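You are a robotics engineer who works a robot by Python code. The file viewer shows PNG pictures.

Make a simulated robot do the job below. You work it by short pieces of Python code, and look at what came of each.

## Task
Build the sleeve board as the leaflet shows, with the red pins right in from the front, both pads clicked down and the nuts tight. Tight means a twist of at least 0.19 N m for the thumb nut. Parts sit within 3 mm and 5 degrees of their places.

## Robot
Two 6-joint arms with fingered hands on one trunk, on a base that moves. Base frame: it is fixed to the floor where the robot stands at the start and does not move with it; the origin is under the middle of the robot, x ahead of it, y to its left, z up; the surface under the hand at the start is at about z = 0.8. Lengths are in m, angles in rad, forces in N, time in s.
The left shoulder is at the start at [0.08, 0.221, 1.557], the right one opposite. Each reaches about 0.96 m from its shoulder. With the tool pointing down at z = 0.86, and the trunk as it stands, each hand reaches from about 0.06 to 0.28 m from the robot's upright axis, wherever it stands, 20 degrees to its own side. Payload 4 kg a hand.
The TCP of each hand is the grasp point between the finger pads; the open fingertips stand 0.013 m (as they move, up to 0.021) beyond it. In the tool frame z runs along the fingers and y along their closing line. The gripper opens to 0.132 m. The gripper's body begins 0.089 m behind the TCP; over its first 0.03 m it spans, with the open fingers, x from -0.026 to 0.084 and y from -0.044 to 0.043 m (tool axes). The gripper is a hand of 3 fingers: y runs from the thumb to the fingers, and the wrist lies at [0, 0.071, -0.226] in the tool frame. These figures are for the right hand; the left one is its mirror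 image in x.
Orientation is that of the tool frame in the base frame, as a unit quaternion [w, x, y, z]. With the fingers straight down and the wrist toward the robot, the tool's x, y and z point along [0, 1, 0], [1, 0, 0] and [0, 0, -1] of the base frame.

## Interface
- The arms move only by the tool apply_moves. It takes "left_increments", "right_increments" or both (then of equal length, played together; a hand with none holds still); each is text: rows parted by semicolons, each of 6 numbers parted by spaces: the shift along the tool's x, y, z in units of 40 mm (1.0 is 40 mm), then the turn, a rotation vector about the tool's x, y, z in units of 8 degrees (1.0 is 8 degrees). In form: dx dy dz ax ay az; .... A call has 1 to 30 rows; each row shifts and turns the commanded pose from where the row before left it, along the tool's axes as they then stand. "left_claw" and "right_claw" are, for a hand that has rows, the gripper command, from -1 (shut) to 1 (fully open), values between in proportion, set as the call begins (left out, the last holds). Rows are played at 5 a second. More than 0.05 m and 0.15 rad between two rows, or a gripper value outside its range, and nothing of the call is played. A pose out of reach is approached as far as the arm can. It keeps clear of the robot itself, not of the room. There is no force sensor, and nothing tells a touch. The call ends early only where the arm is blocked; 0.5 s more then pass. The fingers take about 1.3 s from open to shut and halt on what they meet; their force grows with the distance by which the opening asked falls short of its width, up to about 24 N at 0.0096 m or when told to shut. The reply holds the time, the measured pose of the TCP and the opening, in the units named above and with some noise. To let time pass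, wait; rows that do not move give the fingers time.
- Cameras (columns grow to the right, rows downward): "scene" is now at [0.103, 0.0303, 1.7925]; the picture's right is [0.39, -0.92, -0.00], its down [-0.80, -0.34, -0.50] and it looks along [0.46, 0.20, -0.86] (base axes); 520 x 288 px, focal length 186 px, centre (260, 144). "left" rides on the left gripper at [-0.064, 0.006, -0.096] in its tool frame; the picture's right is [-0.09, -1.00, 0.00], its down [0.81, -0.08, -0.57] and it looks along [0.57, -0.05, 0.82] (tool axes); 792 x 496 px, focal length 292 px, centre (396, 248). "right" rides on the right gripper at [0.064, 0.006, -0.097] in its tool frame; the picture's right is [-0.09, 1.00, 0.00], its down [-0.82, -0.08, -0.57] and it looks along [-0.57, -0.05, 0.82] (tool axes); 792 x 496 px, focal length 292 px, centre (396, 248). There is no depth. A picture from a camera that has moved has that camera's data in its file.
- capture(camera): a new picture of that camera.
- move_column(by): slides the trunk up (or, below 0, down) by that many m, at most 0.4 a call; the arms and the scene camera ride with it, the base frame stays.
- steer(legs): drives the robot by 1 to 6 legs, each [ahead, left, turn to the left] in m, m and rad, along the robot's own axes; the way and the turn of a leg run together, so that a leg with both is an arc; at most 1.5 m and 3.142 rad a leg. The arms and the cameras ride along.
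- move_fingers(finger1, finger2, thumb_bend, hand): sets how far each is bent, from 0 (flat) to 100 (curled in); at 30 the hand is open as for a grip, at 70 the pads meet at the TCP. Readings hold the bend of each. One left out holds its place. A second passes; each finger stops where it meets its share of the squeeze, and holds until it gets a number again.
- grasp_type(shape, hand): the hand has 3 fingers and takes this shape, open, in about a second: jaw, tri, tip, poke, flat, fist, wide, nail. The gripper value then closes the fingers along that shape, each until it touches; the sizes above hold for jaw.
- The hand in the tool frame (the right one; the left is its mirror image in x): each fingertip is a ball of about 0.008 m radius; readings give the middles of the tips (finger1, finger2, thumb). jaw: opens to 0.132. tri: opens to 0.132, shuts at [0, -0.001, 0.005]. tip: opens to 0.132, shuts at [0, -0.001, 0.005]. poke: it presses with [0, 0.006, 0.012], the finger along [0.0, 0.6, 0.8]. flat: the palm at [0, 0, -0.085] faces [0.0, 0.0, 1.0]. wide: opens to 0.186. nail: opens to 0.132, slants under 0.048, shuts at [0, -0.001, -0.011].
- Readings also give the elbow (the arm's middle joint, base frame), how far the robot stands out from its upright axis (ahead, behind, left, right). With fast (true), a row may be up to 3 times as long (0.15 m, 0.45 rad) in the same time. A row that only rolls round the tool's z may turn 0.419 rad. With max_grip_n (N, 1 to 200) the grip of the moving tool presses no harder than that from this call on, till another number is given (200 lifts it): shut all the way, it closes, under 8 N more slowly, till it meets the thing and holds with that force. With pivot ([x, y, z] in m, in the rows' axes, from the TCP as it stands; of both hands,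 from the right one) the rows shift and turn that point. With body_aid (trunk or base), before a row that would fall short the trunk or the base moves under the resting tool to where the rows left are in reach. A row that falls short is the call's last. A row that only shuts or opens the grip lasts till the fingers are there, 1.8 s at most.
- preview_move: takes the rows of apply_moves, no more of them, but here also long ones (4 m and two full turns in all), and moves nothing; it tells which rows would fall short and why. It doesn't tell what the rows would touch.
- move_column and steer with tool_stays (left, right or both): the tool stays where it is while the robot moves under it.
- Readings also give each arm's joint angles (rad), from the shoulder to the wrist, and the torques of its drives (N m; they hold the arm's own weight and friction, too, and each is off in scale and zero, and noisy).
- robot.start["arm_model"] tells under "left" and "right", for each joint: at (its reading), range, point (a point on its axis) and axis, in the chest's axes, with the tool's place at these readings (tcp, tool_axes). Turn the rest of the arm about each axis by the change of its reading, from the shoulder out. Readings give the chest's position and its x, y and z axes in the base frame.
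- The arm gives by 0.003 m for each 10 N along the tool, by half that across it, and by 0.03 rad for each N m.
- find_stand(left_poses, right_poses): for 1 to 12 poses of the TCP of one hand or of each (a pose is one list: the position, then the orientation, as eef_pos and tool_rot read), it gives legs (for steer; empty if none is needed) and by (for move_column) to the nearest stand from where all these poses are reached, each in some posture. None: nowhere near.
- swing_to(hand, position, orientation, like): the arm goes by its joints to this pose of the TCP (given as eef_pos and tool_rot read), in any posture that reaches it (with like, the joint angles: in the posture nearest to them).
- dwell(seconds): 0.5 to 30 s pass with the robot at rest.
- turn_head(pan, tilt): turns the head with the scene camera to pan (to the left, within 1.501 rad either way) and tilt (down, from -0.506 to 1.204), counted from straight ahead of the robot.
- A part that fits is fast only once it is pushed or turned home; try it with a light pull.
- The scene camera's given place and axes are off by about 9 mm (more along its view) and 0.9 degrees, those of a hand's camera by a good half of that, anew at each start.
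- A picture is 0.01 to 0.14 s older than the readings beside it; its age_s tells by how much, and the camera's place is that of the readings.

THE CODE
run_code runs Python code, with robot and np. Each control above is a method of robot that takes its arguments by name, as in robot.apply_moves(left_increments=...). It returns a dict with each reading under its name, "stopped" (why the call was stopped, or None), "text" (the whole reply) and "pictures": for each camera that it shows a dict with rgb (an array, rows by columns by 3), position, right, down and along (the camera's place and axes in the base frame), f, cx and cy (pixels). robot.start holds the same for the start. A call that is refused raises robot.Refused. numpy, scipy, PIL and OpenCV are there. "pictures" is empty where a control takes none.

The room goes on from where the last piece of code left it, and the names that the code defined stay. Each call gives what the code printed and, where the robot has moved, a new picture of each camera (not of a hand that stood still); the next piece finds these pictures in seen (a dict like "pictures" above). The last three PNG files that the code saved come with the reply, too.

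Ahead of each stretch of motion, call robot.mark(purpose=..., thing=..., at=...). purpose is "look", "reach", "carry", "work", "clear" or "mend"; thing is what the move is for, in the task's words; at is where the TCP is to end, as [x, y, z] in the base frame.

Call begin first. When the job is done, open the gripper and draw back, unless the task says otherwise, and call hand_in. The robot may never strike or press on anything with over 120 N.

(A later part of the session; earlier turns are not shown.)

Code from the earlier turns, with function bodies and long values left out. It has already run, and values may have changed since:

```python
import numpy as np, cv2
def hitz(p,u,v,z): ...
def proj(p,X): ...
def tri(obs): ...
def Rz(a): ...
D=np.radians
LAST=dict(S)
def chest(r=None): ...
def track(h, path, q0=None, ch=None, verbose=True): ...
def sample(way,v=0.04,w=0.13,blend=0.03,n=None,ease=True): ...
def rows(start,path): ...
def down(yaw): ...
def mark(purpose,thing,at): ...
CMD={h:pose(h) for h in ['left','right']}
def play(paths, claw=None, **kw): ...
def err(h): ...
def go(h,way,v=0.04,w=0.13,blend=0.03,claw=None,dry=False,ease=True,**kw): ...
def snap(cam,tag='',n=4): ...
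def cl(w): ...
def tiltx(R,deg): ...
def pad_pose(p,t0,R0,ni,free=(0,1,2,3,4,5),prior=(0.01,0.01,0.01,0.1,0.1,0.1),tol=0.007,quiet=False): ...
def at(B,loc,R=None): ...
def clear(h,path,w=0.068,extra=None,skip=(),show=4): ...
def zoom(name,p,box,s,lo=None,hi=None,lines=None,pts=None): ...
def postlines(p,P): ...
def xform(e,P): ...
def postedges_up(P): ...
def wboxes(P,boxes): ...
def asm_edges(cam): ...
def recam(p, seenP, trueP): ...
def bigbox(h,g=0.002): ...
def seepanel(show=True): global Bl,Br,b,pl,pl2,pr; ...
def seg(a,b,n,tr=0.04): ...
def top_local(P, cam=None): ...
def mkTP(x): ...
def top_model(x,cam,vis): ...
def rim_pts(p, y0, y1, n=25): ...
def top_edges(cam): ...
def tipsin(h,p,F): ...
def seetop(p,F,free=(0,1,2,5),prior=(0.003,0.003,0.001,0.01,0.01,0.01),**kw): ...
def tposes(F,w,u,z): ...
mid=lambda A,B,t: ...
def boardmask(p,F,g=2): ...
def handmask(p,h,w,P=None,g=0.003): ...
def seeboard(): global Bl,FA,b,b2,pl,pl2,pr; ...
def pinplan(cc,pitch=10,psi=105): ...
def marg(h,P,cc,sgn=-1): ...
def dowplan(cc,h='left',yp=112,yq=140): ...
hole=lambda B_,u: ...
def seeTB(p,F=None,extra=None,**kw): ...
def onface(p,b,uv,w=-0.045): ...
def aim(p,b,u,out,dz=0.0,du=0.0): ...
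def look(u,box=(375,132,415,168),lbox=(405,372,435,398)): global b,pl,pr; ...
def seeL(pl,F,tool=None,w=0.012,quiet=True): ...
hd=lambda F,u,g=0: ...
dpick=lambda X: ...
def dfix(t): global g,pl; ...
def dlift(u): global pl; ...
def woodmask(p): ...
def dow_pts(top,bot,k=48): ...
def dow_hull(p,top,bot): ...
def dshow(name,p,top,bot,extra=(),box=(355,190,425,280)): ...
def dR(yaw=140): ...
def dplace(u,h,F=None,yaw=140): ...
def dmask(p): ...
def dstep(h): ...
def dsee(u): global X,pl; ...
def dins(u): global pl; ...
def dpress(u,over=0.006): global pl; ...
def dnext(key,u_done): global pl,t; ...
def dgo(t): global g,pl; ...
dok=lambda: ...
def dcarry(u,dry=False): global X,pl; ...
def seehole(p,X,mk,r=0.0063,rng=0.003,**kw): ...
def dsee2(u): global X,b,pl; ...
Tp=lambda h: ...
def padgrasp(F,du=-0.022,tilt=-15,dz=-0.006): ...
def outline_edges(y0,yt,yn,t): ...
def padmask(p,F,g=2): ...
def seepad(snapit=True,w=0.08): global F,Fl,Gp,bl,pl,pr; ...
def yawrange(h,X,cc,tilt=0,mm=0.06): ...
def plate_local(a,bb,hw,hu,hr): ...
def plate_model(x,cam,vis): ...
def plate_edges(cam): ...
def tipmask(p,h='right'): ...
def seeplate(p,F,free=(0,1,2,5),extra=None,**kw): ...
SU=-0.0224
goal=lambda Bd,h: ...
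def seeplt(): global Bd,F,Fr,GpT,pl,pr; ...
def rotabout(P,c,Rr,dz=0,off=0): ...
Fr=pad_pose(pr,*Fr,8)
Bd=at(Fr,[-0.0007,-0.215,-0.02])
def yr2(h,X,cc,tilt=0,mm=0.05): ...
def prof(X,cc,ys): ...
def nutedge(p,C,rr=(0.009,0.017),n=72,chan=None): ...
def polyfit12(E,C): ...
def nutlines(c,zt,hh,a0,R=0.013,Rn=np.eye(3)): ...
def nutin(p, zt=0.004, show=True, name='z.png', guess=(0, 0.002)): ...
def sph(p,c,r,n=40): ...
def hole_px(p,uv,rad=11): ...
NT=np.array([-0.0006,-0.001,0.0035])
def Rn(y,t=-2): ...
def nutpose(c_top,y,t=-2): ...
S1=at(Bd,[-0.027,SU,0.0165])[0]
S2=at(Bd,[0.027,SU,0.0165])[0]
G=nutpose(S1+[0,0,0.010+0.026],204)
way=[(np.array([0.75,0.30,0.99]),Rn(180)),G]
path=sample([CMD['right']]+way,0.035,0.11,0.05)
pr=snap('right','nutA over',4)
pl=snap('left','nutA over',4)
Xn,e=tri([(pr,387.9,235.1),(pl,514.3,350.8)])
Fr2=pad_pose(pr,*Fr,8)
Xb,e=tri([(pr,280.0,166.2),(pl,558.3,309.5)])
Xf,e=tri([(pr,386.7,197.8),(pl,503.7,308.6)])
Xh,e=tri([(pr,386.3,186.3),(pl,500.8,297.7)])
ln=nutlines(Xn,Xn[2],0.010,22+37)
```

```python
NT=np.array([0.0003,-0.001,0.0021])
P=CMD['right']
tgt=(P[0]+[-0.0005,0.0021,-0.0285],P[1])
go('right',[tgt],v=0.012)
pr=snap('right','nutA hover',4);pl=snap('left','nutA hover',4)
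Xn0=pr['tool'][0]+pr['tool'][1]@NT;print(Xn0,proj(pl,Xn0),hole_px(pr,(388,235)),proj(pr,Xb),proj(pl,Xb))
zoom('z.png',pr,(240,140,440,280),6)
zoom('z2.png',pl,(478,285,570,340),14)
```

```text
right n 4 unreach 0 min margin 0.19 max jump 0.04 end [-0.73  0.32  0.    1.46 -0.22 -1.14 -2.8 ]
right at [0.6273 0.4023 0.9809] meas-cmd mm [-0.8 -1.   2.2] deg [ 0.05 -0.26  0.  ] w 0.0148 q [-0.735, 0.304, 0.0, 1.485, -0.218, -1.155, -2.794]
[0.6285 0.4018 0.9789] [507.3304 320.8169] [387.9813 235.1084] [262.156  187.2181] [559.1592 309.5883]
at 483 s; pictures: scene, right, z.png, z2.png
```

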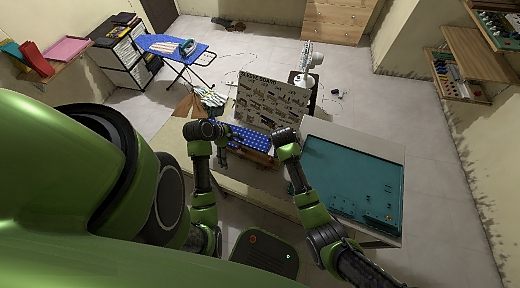

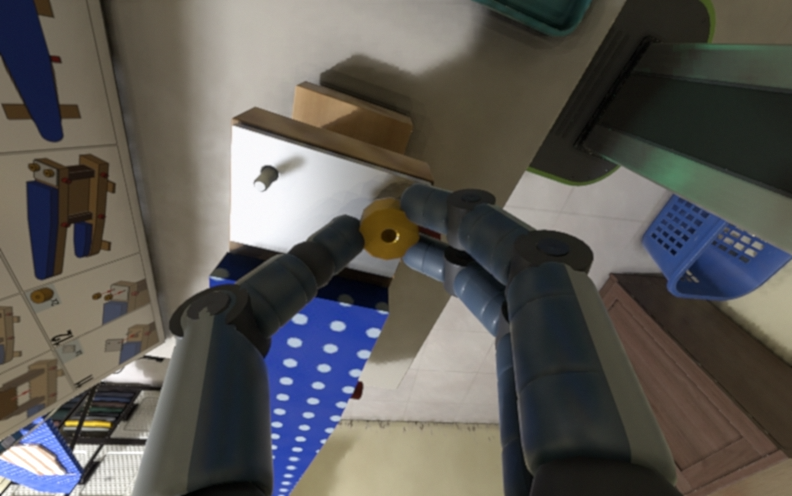

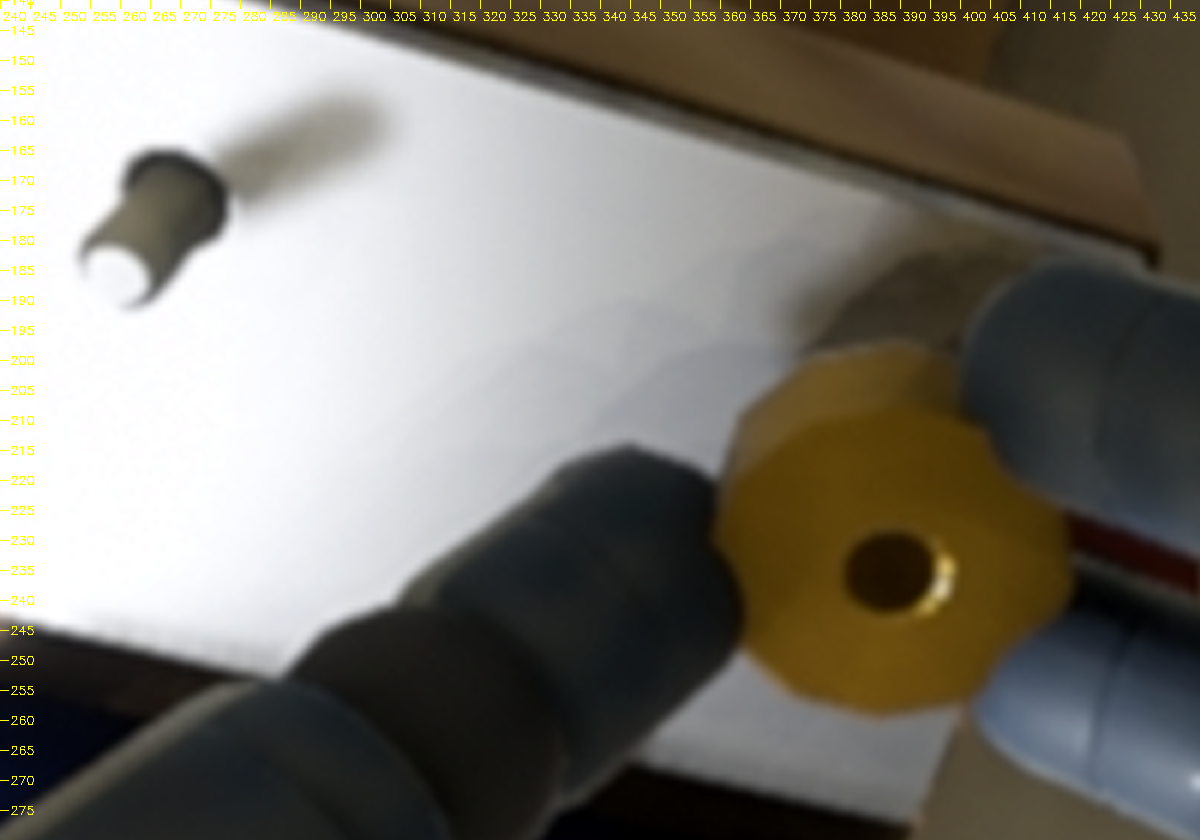

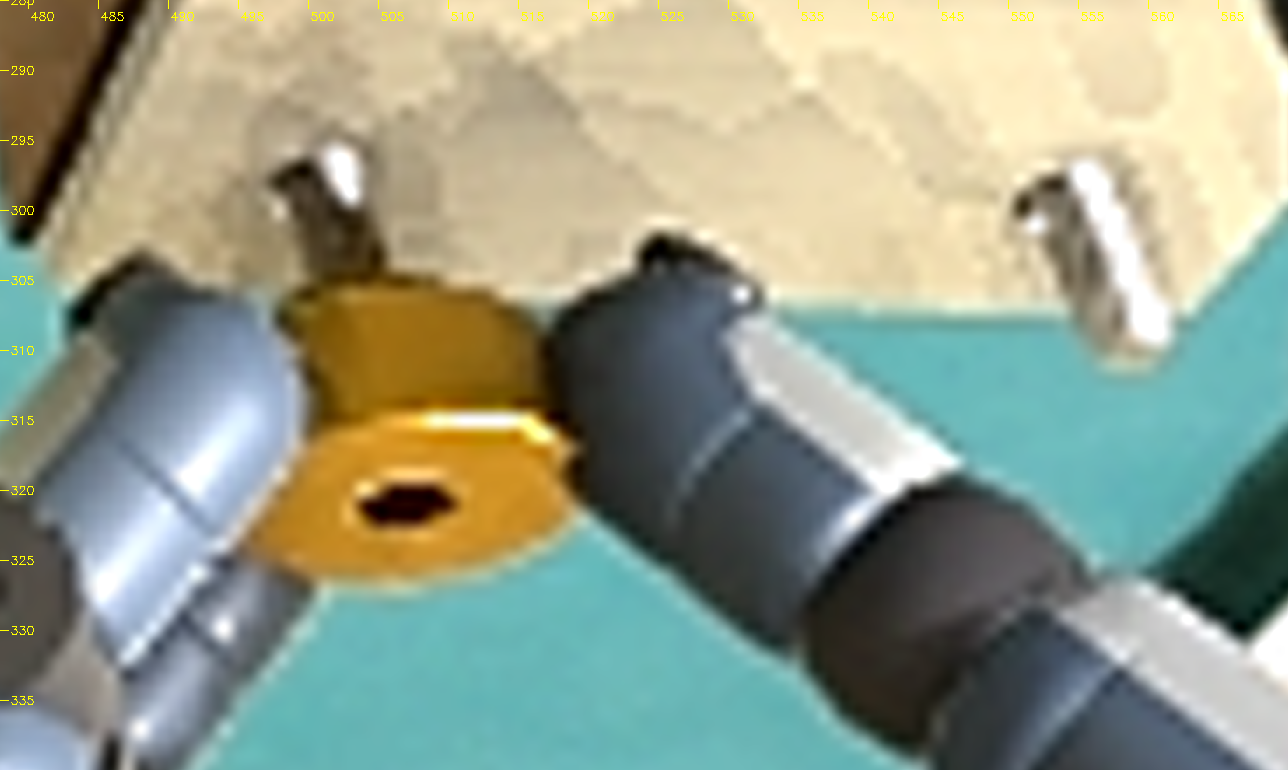

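```python
Xb2,e=tri([(pr,259.5,185.6),(pl,558.2,309.5)]);print('back top',Xb2,e)
Xn2,e=tri([(pr,388.0,235.1),(pl,506.9,320.9)]);print('nut top',Xn2,e,(pr['tool'][1].T@(Xn2-pr['tool'][0])*1e3).round(1))
print('nut - front stud',((Xn2-(Xb2+Bd[1]@[-0.054,0,0]))*1e3).round(1))
Fr2=pad_pose(pr,*Fr,8);B2=at(Fr2,[-0.0007,-0.215,-0.02]);print(at(B2,[-0.027,SU,0.0155])[0],at(B2,[0.027,SU,0.0155])[0],proj(pr,at(B2,[0.027,SU,0.0155])[0]))
print('left only: stud axis vs nut', proj(pl,Xf),proj(pl,Xf+[0,0,0.0125]))
print(LAST['right_joint torques'])
```

```text
back top [0.6825 0.4025 0.9658] [array([ 2.1, -0.4]), array([0.9, 0.2])]
nut top [0.6285 0.4017 0.9789] [array([ 0.8, -0.1]), array([ 0.3, -0. ])] [ 0.4 -0.9  2.1]
nut - front stud [ 0.  -0.5 13.2]
pad n 19 med 0.06 t [0.6549 0.6389 0.9711] rot deg [ 0.08 -0.05  0.41]
[0.6289 0.4013 0.9663] [0.6829 0.4017 0.9663] [260.19   183.4707]
left only: stud axis vs nut [504.0719 308.5397] [507.1644 320.2336]
[2.3, 19.98, 0.08, 10.86, -0.35, 0.7, 0.33]
at 483 s; pictures: none, as the robot has not moved
```

```python
P=CMD['right']
play({'right':[(P[0]+[0,0.0003,-0.0025],P[1]),(P[0]+[0,0.0004,-0.0055],P[1])]});err('right');print(LAST['right_joint torques'],LAST['right_fingertips'])
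def look(t,show=True):
    global pr,pl
    pr=snap('right',t,4);pl=snap('left',t,4)
    if show:
        zoom('z.png',pr,(240,140,460,300),5)
        zoom('z2.png',pl,(470,280,570,340),12)
look('nutA on')
print(hole_px(pr,(388,235)),hole_px(pl,(506,317),rad=5))
```

```text
right at [0.6273 0.4022 0.9753] meas-cmd mm [-0.8 -1.5  2.1] deg [ 0.05 -0.26  0.  ] w 0.0149 q [-0.735, 0.3, 0.0, 1.471, -0.22, -1.14, -2.789]
[2.39, 19.18, -0.08, 11.0, -0.54, 0.47, 0.19] [[0.0117, 0.0121, 0.0053], [-0.0119, 0.0107, 0.0057], [0.0004, -0.0188, 0.0046]]
[387.6624 235.3877] [505.3464 315.475 ]
at 485 s; pictures: scene, right, z.png, z2.png
```

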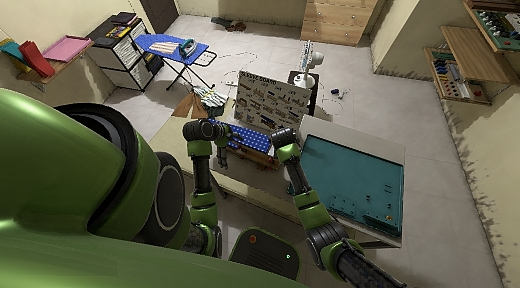

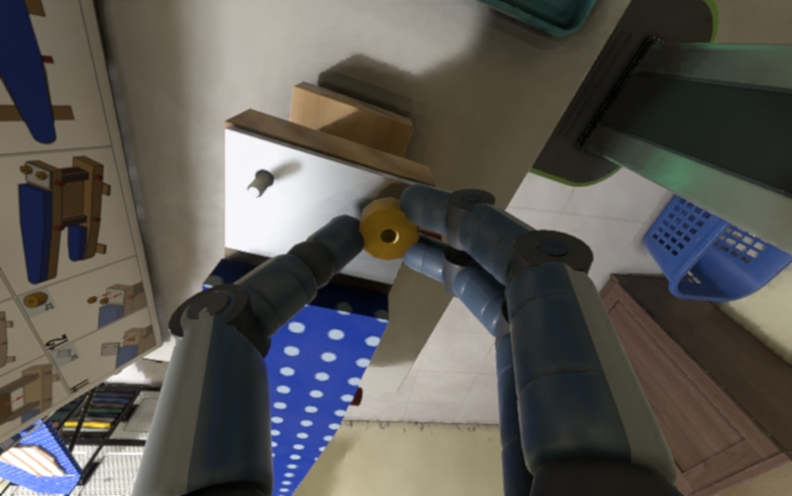

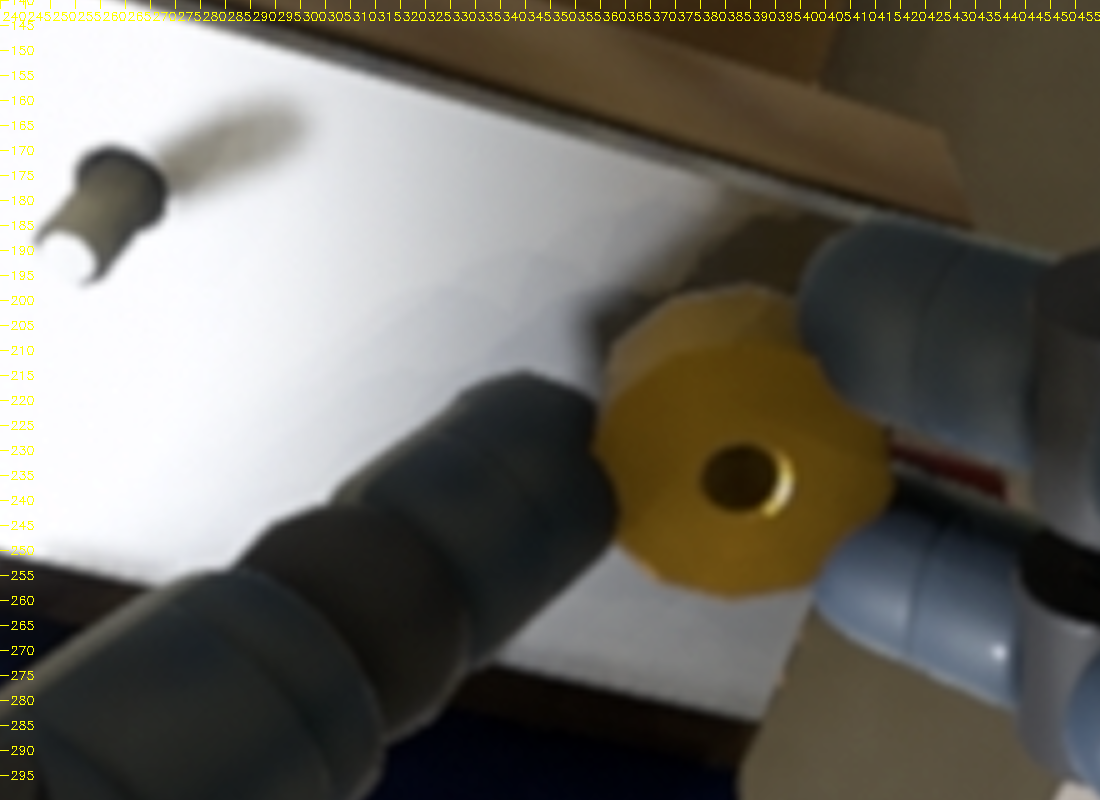

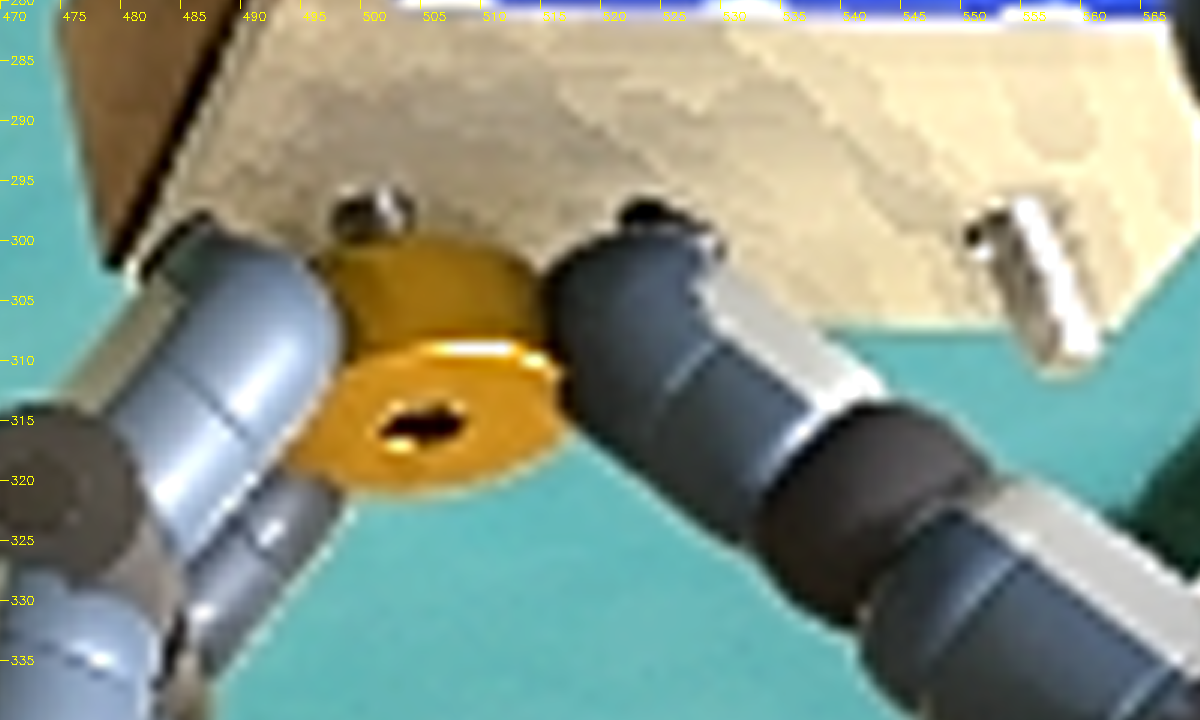

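```python
P=CMD['right']
play({'right':[(P[0]+[0,0,-0.002],P[1]),(P[0]+[0,0,-0.004],P[1])]});err('right');print(LAST['right_joint torques'],LAST['right_fingertips'])
look('nutA on2')
print(hole_px(pr,(388,235)),hole_px(pl,(504.5,312),rad=5))
```

```text
right at [0.627  0.403  0.9726] meas-cmd mm [-1.1 -0.7  3.4] deg [ 0.13 -0.33 -0.05] w 0.0153 q [-0.735, 0.298, 0.0, 1.468, -0.22, -1.129, -2.789]
[2.26, 16.39, -0.01, 8.66, -0.69, 0.27, 0.17] [[0.0117, 0.0121, 0.0053], [-0.0119, 0.0107, 0.0057], [0.0, -0.0203, 0.0037]]
[386.7236 236.7241] [505.2261 313.6633]
at 485 s; pictures: scene, z.png, z2.png
```

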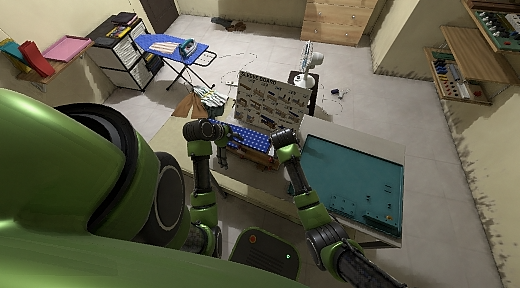

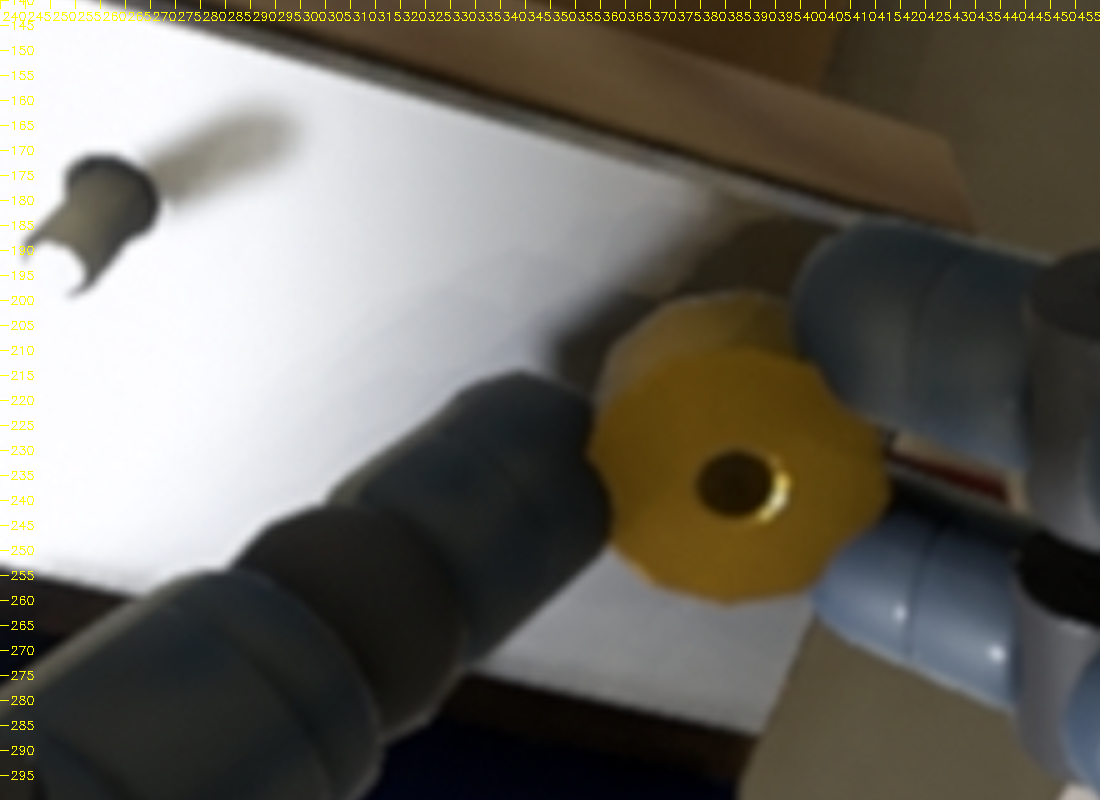

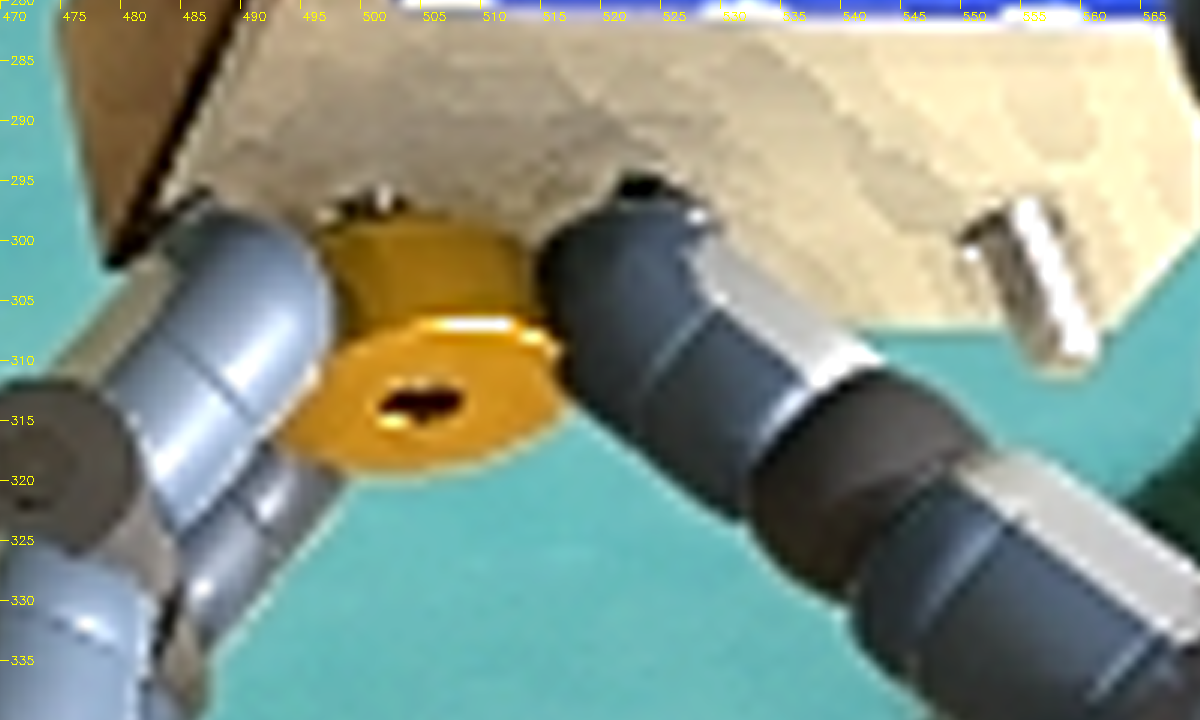

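```python
def turnpath(P,c,dy,dz=0,w=0.145,ease=True,shift=(0,0,0)):
    L=abs(D(dy))
    for N in range(1,60):
        i=np.arange(N);wt=np.minimum(1,np.minimum(i+1,N-i)/2.0) if ease and N>=3 else np.ones(N)
        if L/wt.sum()*wt.max()<=w: break
    s=np.cumsum(wt)/wt.sum()
    return [(c+Rz(D(dy)*x)@(P[0]-c)+[0,0,dz*x]+np.array(shift)*x,Rz(D(dy)*x)@P[1]) for x in s]
mark('work','thumb nut',[0.628,0.402,0.968])
P=CMD['right'];c=P[0]+P[1]@np.array([0.0003,-0.0012,0.002])
path=turnpath(P,c,-102,dz=-0.0006);track('right',path)
play({'right':path});err('right');print(LAST['right_joint torques'],LAST['right_fingertips'],LAST['clock'])
look('nutA s1')
print(hole_px(pr,(388,235)),hole_px(pl,(504.5,312),rad=5))
```

```text
right n 14 unreach 0 min margin 0.09 max jump 0.16 end [-0.79  0.62  0.    0.96 -0.58 -1.92 -1.09]
right at [0.6307 0.4028 0.9724] meas-cmd mm [ 1.3 -2.3  3.8] deg [-0.23 -0.13  0.18] w 0.0148 q [-0.792, 0.6, 0.0, 0.993, -0.585, -1.936, -1.101]
[3.12, 24.18, -0.01, 8.69, -0.77, 0.3, 0.51] [[0.0117, 0.0121, 0.0053], [-0.0119, 0.0107, 0.0057], [-0.0008, -0.0189, 0.0042]] 488.6
[388.6059 236.7692] [501.4215 312.3678]
at 489 s; pictures: scene, right, z.png, z2.png
```

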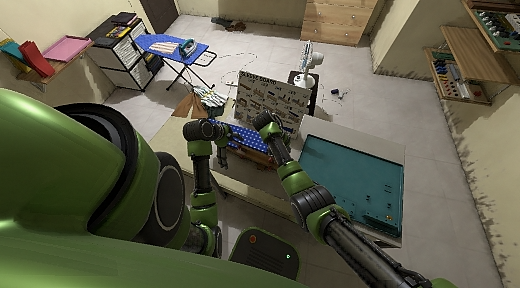

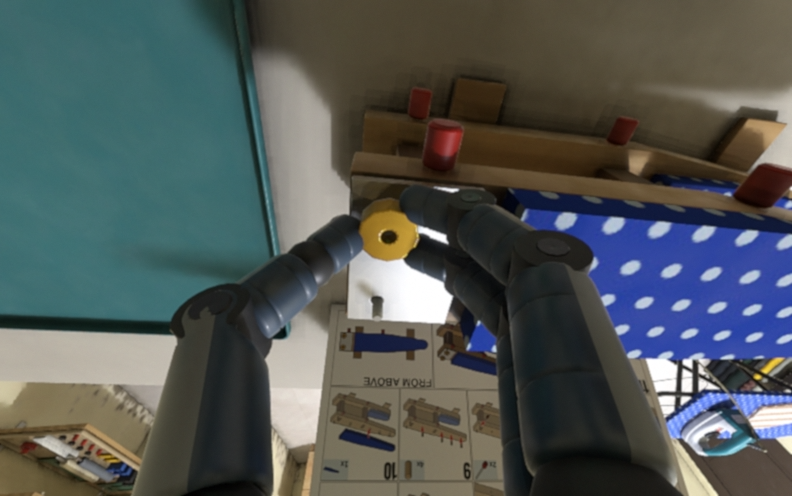

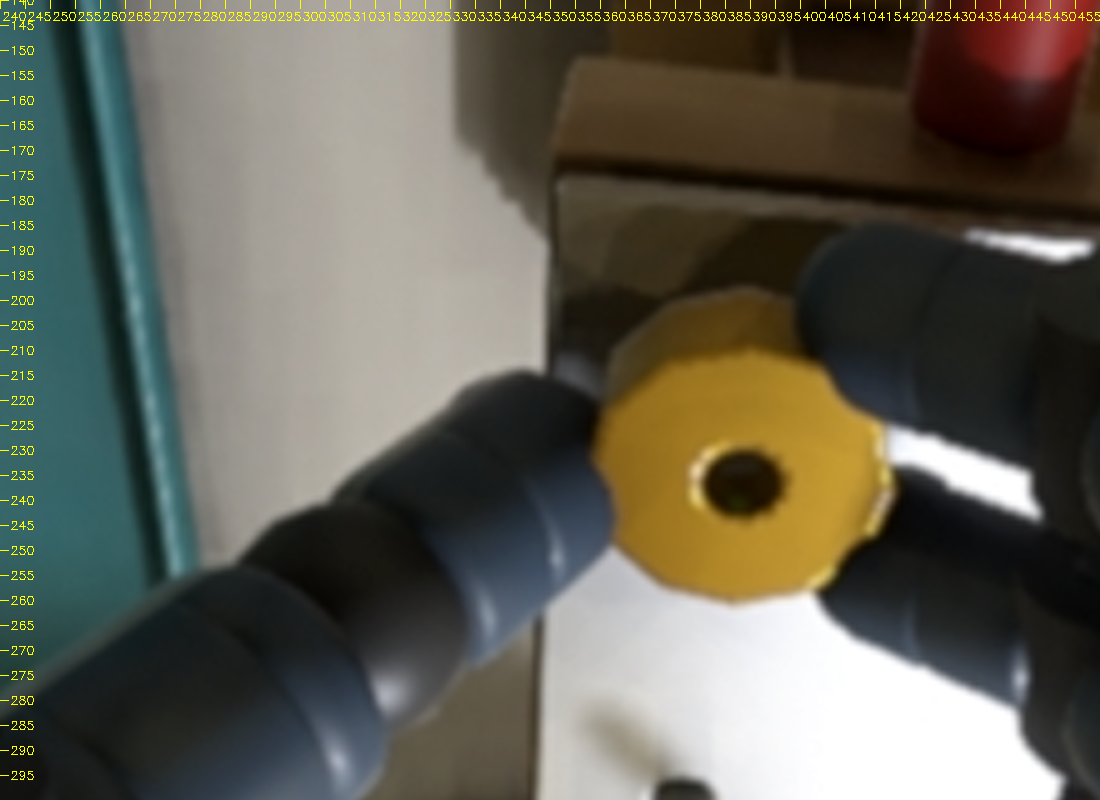

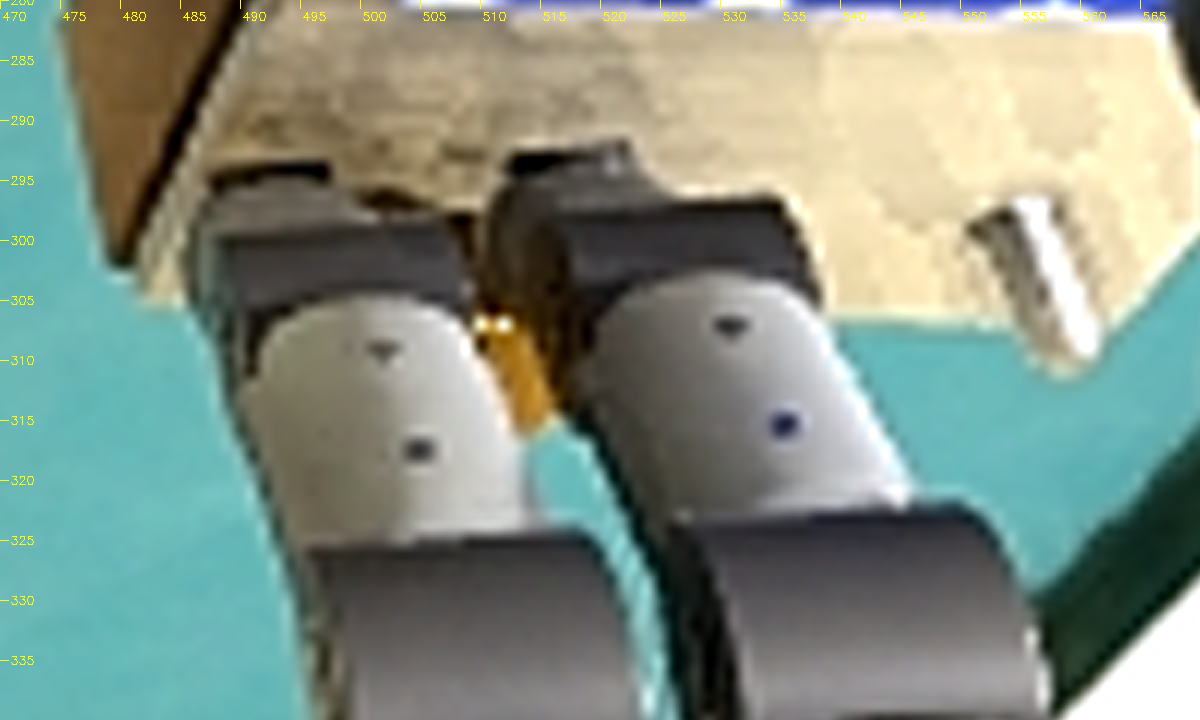

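```python
def eases(L,w,k=2.0):
    for N in range(1,60):
        i=np.arange(N);wt=np.minimum(1,np.minimum(i+1,N-i)/k) if N>=3 else np.ones(N)
        if L/wt.sum()*wt.max()<=w: break
    return np.cumsum(wt)/wt.sum()
def yawof(R): return np.degrees(np.arctan2(R[1,1],R[0,1]))%360
def rollpath(P,y1,p1=None,w=0.33,e=0.12):
    # first and last row small (they carry shift / levelling), pure rolls between
    y0=yawof(P[1]);p1=P[0] if p1 is None else np.array(p1);sg=np.sign(y1-y0);ed=np.degrees(e)
    pm=(P[0]+p1)/2
    out=[(pm,down(y0+sg*ed))];L=abs(y1-y0)-2*ed;n=int(np.ceil(D(L)/w))
    out+=[(pm,down(y0+sg*(ed+L*(i+1)/n))) for i in range(n)]
    out.append((p1,down(y1)));return out
print(yawof(CMD['right'][1]),CMD['right'][0])
P=CMD['right']
path=[P]+rollpath(P,206,[0.6288,0.4032,0.9692])
print(rows(P,path));track('right',path)
```

```text
101.99999999999999 [0.6293 0.405  0.9686]
['0.00000 0.00000 0.00000 0.00000 0.00000 0.00000', '0.01151 -0.02089 -0.00795 0.24970 0.01500 -0.85935', '0.00000 0.00000 0.00000 0.00000 0.00000 -2.25623', '0.00000 0.00000 0.00000 0.00000 0.00000 -2.25623', '0.00000 0.00000 0.00000 0.00000 0.00000 -2.25623', '0.00000 0.00000 0.00000 0.00000 0.00000 -2.25623', '0.00000 0.00000 0.00000 0.00000 0.00000 -2.25623', '0.01956 0.01404 -0.00721 0.00000 0.00000 -0.85944']
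right n 8 unreach 0 min margin 0.09 max jump 0.35 end [-0.73  0.29  0.    1.46 -0.2  -1.08 -2.83]
at 489 s; pictures: none, as the robot has not moved
```

```python
play({'right':path},{'right':cl(0.036)});err('right');print(LAST['right_joint torques'],LAST['right_fingertips'],LAST['clock'])
look('nutA r1')
print(hole_px(pr,(392,238)),hole_px(pl,(504.5,312),rad=5))
```

```text
right at [0.6296 0.4029 0.9715] meas-cmd mm [ 0.8 -0.3  2.3] deg [0.16 0.01 0.15] w 0.0366 q [-0.731, 0.281, 0.0, 1.484, -0.201, -1.091, -2.827]
[2.38, 18.89, -0.03, 10.96, -0.25, 0.73, 0.26] [[0.0124, 0.0263, 0.0048], [-0.0126, 0.0258, 0.0053], [-0.0003, -0.0276, 0.0043]] 491.5
[391.1349 239.0115] [505.2386 313.2576]
at 492 s; pictures: scene, right, z.png, z2.png
```

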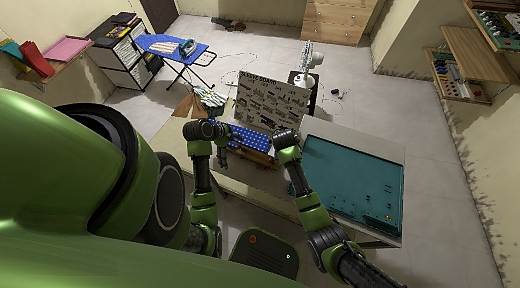

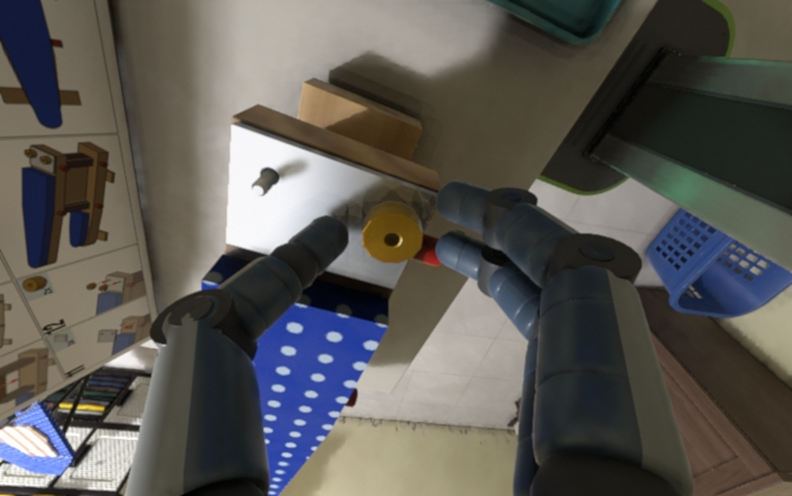

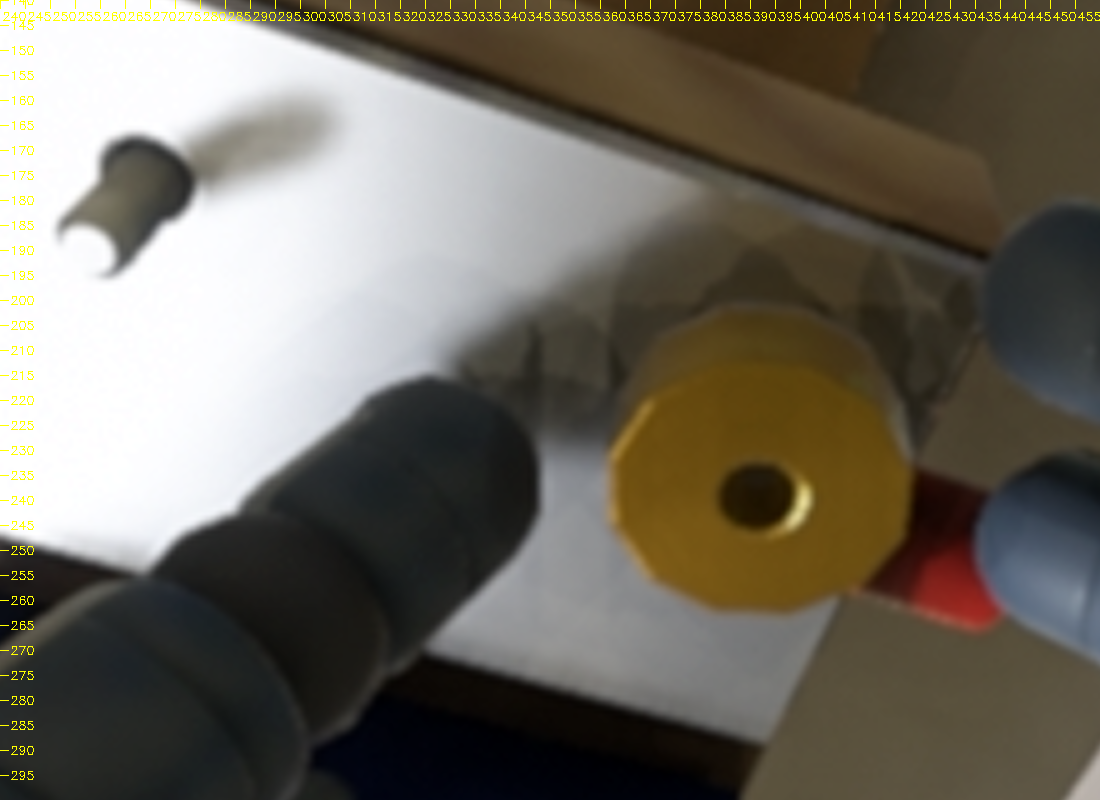

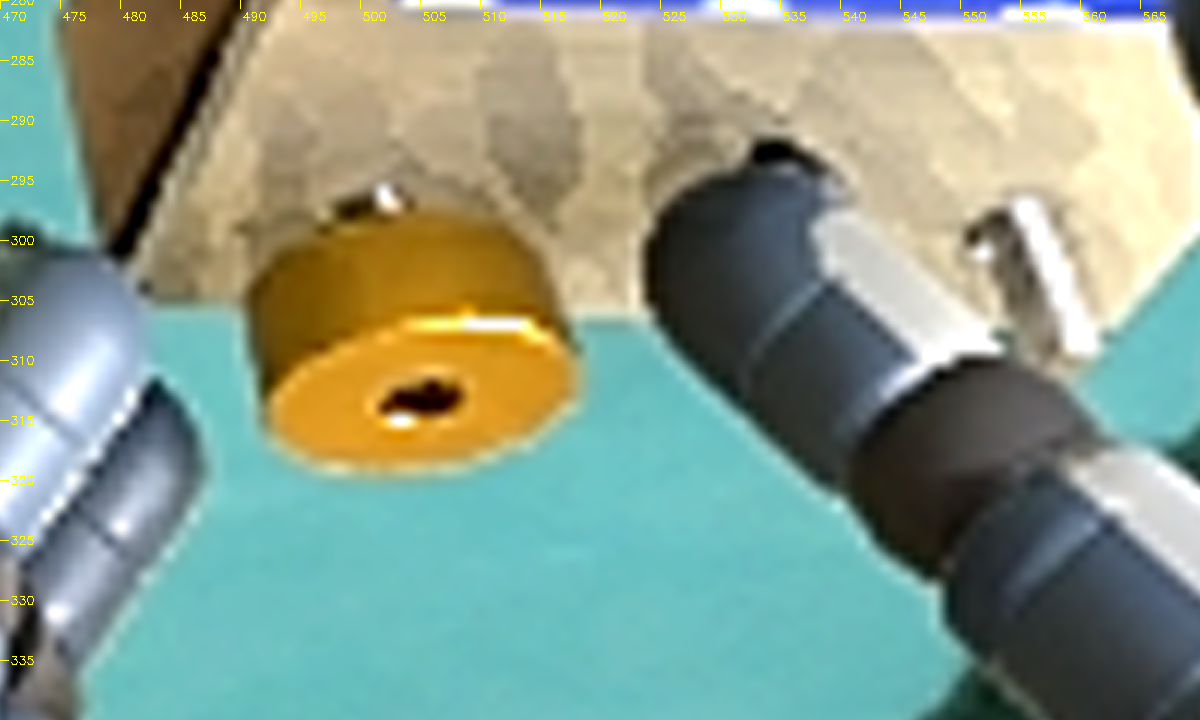

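```python
def circ3(C,R,n=48):
    t=np.linspace(0,2*np.pi,n);return C+np.c_[R*np.cos(t),R*np.sin(t),0*t]
def measure_nut(pr,pl,uvr=(391,239),uvl=(505,313),show=True):
    hr=hole_px(pr,uvr);hr=hole_px(pr,hr);hl=hole_px(pl,uvl,rad=5);hl=hole_px(pl,hl,rad=5)
    X,e=tri([(pr,*hr),(pl,*hl)]);Pt=pr['tool']
    E=nutedge(pr,X,rr=(0.009,0.016),chan=lambda a:(a[...,0]-a[...,2])/(a.sum(-1)+30)*400);f=polyfit12(E,X)
    print('px',hr.round(1),hl.round(2),'top',X.round(4),'tool',(Pt[1].T@(X-Pt[0])*1e3).round(1),'flat %.1f'%f[2],'apo %.2f res %.2f'%(f[1]*1e3,f[3]))
    if show:
        u,v=hl.astype(int);zoom('z2.png',pl,(u-30,v-25,u+30,v+15),18,lines=[proj(pl,circ3(X,0.0128)),proj(pl,circ3(X-[0,0,0.011],0.0128))])
        u,v=hr.astype(int);zoom('z.png',pr,(u-70,v-60,u+70,v+45),8,lines=[proj(pr,l) for l in nutlines(X,X[2],0.011,f[2])])
    return X,f[2]
Xn,an=measure_nut(pr,pl)
```

```text
px [391.1 239. ] [505.22 313.26] top [0.6299 0.4025 0.9722] tool [ 0.1 -0.4 -0.5] flat 16.8 apo 11.99 res 0.15
at 492 s; pictures: z2.png, z.png
```

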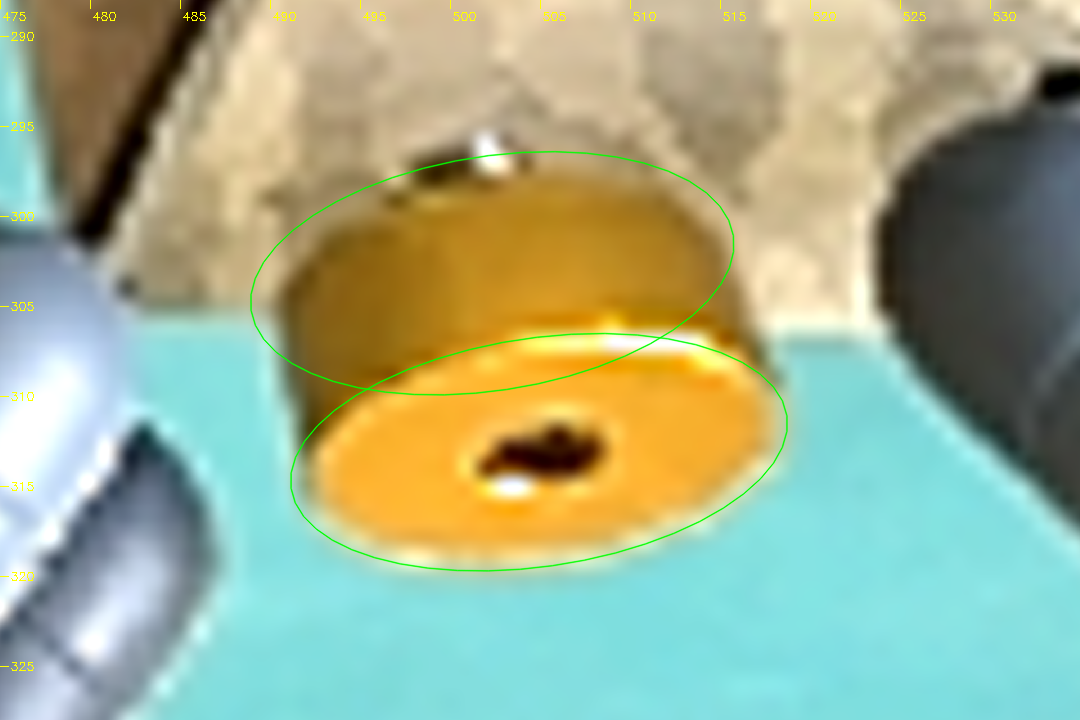

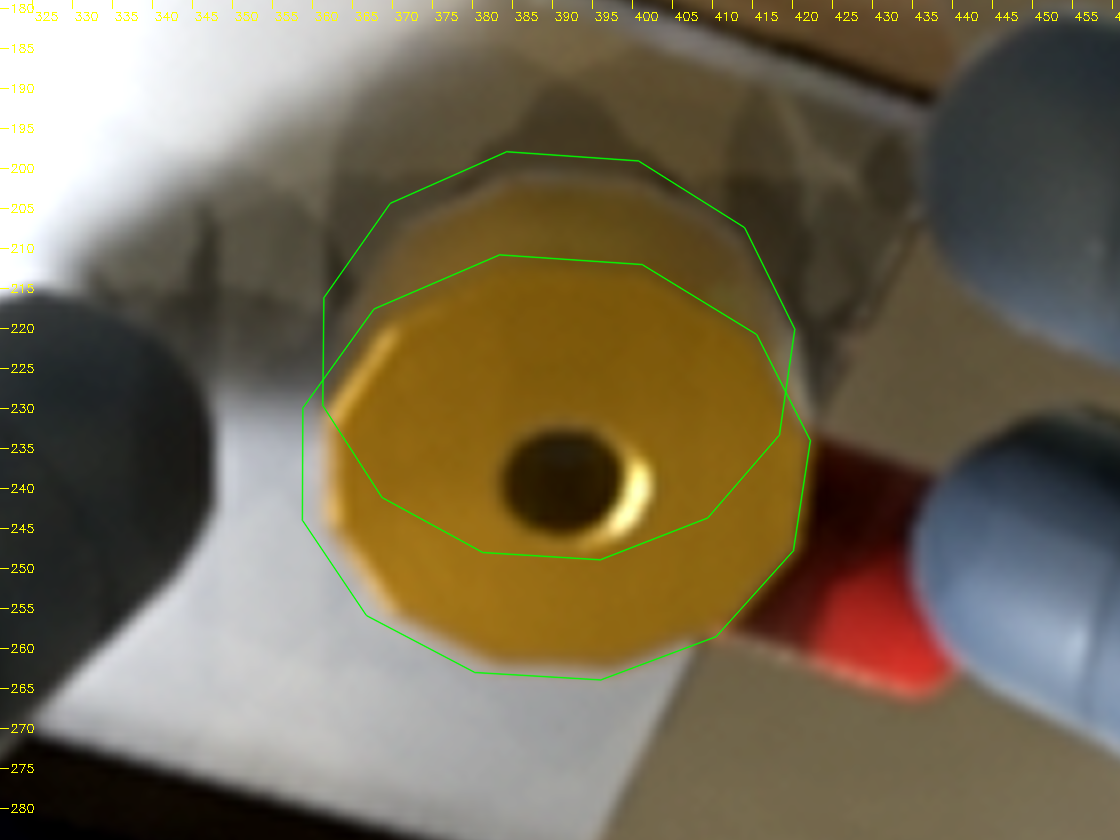

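```python
def stroke(y1=102,dz=-0.001,force=10,w=0.22,shift=(-0.0012,0.0008)):
    P=CMD['right'];p1=P[0]+[shift[0],shift[1],dz]
    path=[P]+rollpath(P,y1,p1,w=w)
    o=track('right',path,verbose=False);assert all(x is not None and x[1]>0.02 for x in o)
    play({'right':path},{'right':-1},max_grip_n=force);err('right');print('  torques',LAST['right_joint torques'],LAST['right_fingertips'],LAST['clock'])
def rewind(p1,y1=206,w=0.36,wd=0.036):
    P=CMD['right'];path=[P]+rollpath(P,y1,p1,w=w)
    play({'right':path},{'right':cl(wd)});err('right');print('  torques',LAST['right_joint torques'],LAST['clock'])
P0=CMD['right'][0].copy()
stroke()
pe=snap('right','nutA s2',2);print(hole_px(pe,(390,238)))
rewind(P0+[0,0,-0.0005])
look('nutA r2',show=False)
Xn,an=measure_nut(pr,pl)
```

```text
right at [0.6283 0.4019 0.9704] meas-cmd mm [ 0.7 -2.1  2.2] deg [-0.11  0.23  0.29] w 0.0152 q [-0.803, 0.611, 0.0, 0.963, -0.606, -1.944, -1.094]
  torques [2.43, 27.46, -0.29, 9.7, -0.6, 0.2, 0.39] [[0.0119, 0.0119, 0.0055], [-0.0123, 0.0136, 0.0049], [-0.0002, -0.0183, 0.0045]] 495.0
[391.6392 242.0056]
right at [0.6294 0.4024 0.971 ] meas-cmd mm [ 0.6 -0.8  2.3] deg [0.15 0.18 0.11] w 0.0367 q [-0.728, 0.281, 0.0, 1.48, -0.199, -1.089, -2.827]
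  torques [2.09, 19.02, -0.07, 10.75, -0.19, 0.73, 0.27] 498.0
px [390.9 240.4] [505.79 313.05] top [0.6297 0.4026 0.9723] tool [-0.3 -0.5 -0.9] flat 15.0 apo 12.00 res 0.17
at 498 s; pictures: scene, z2.png, z.png
```

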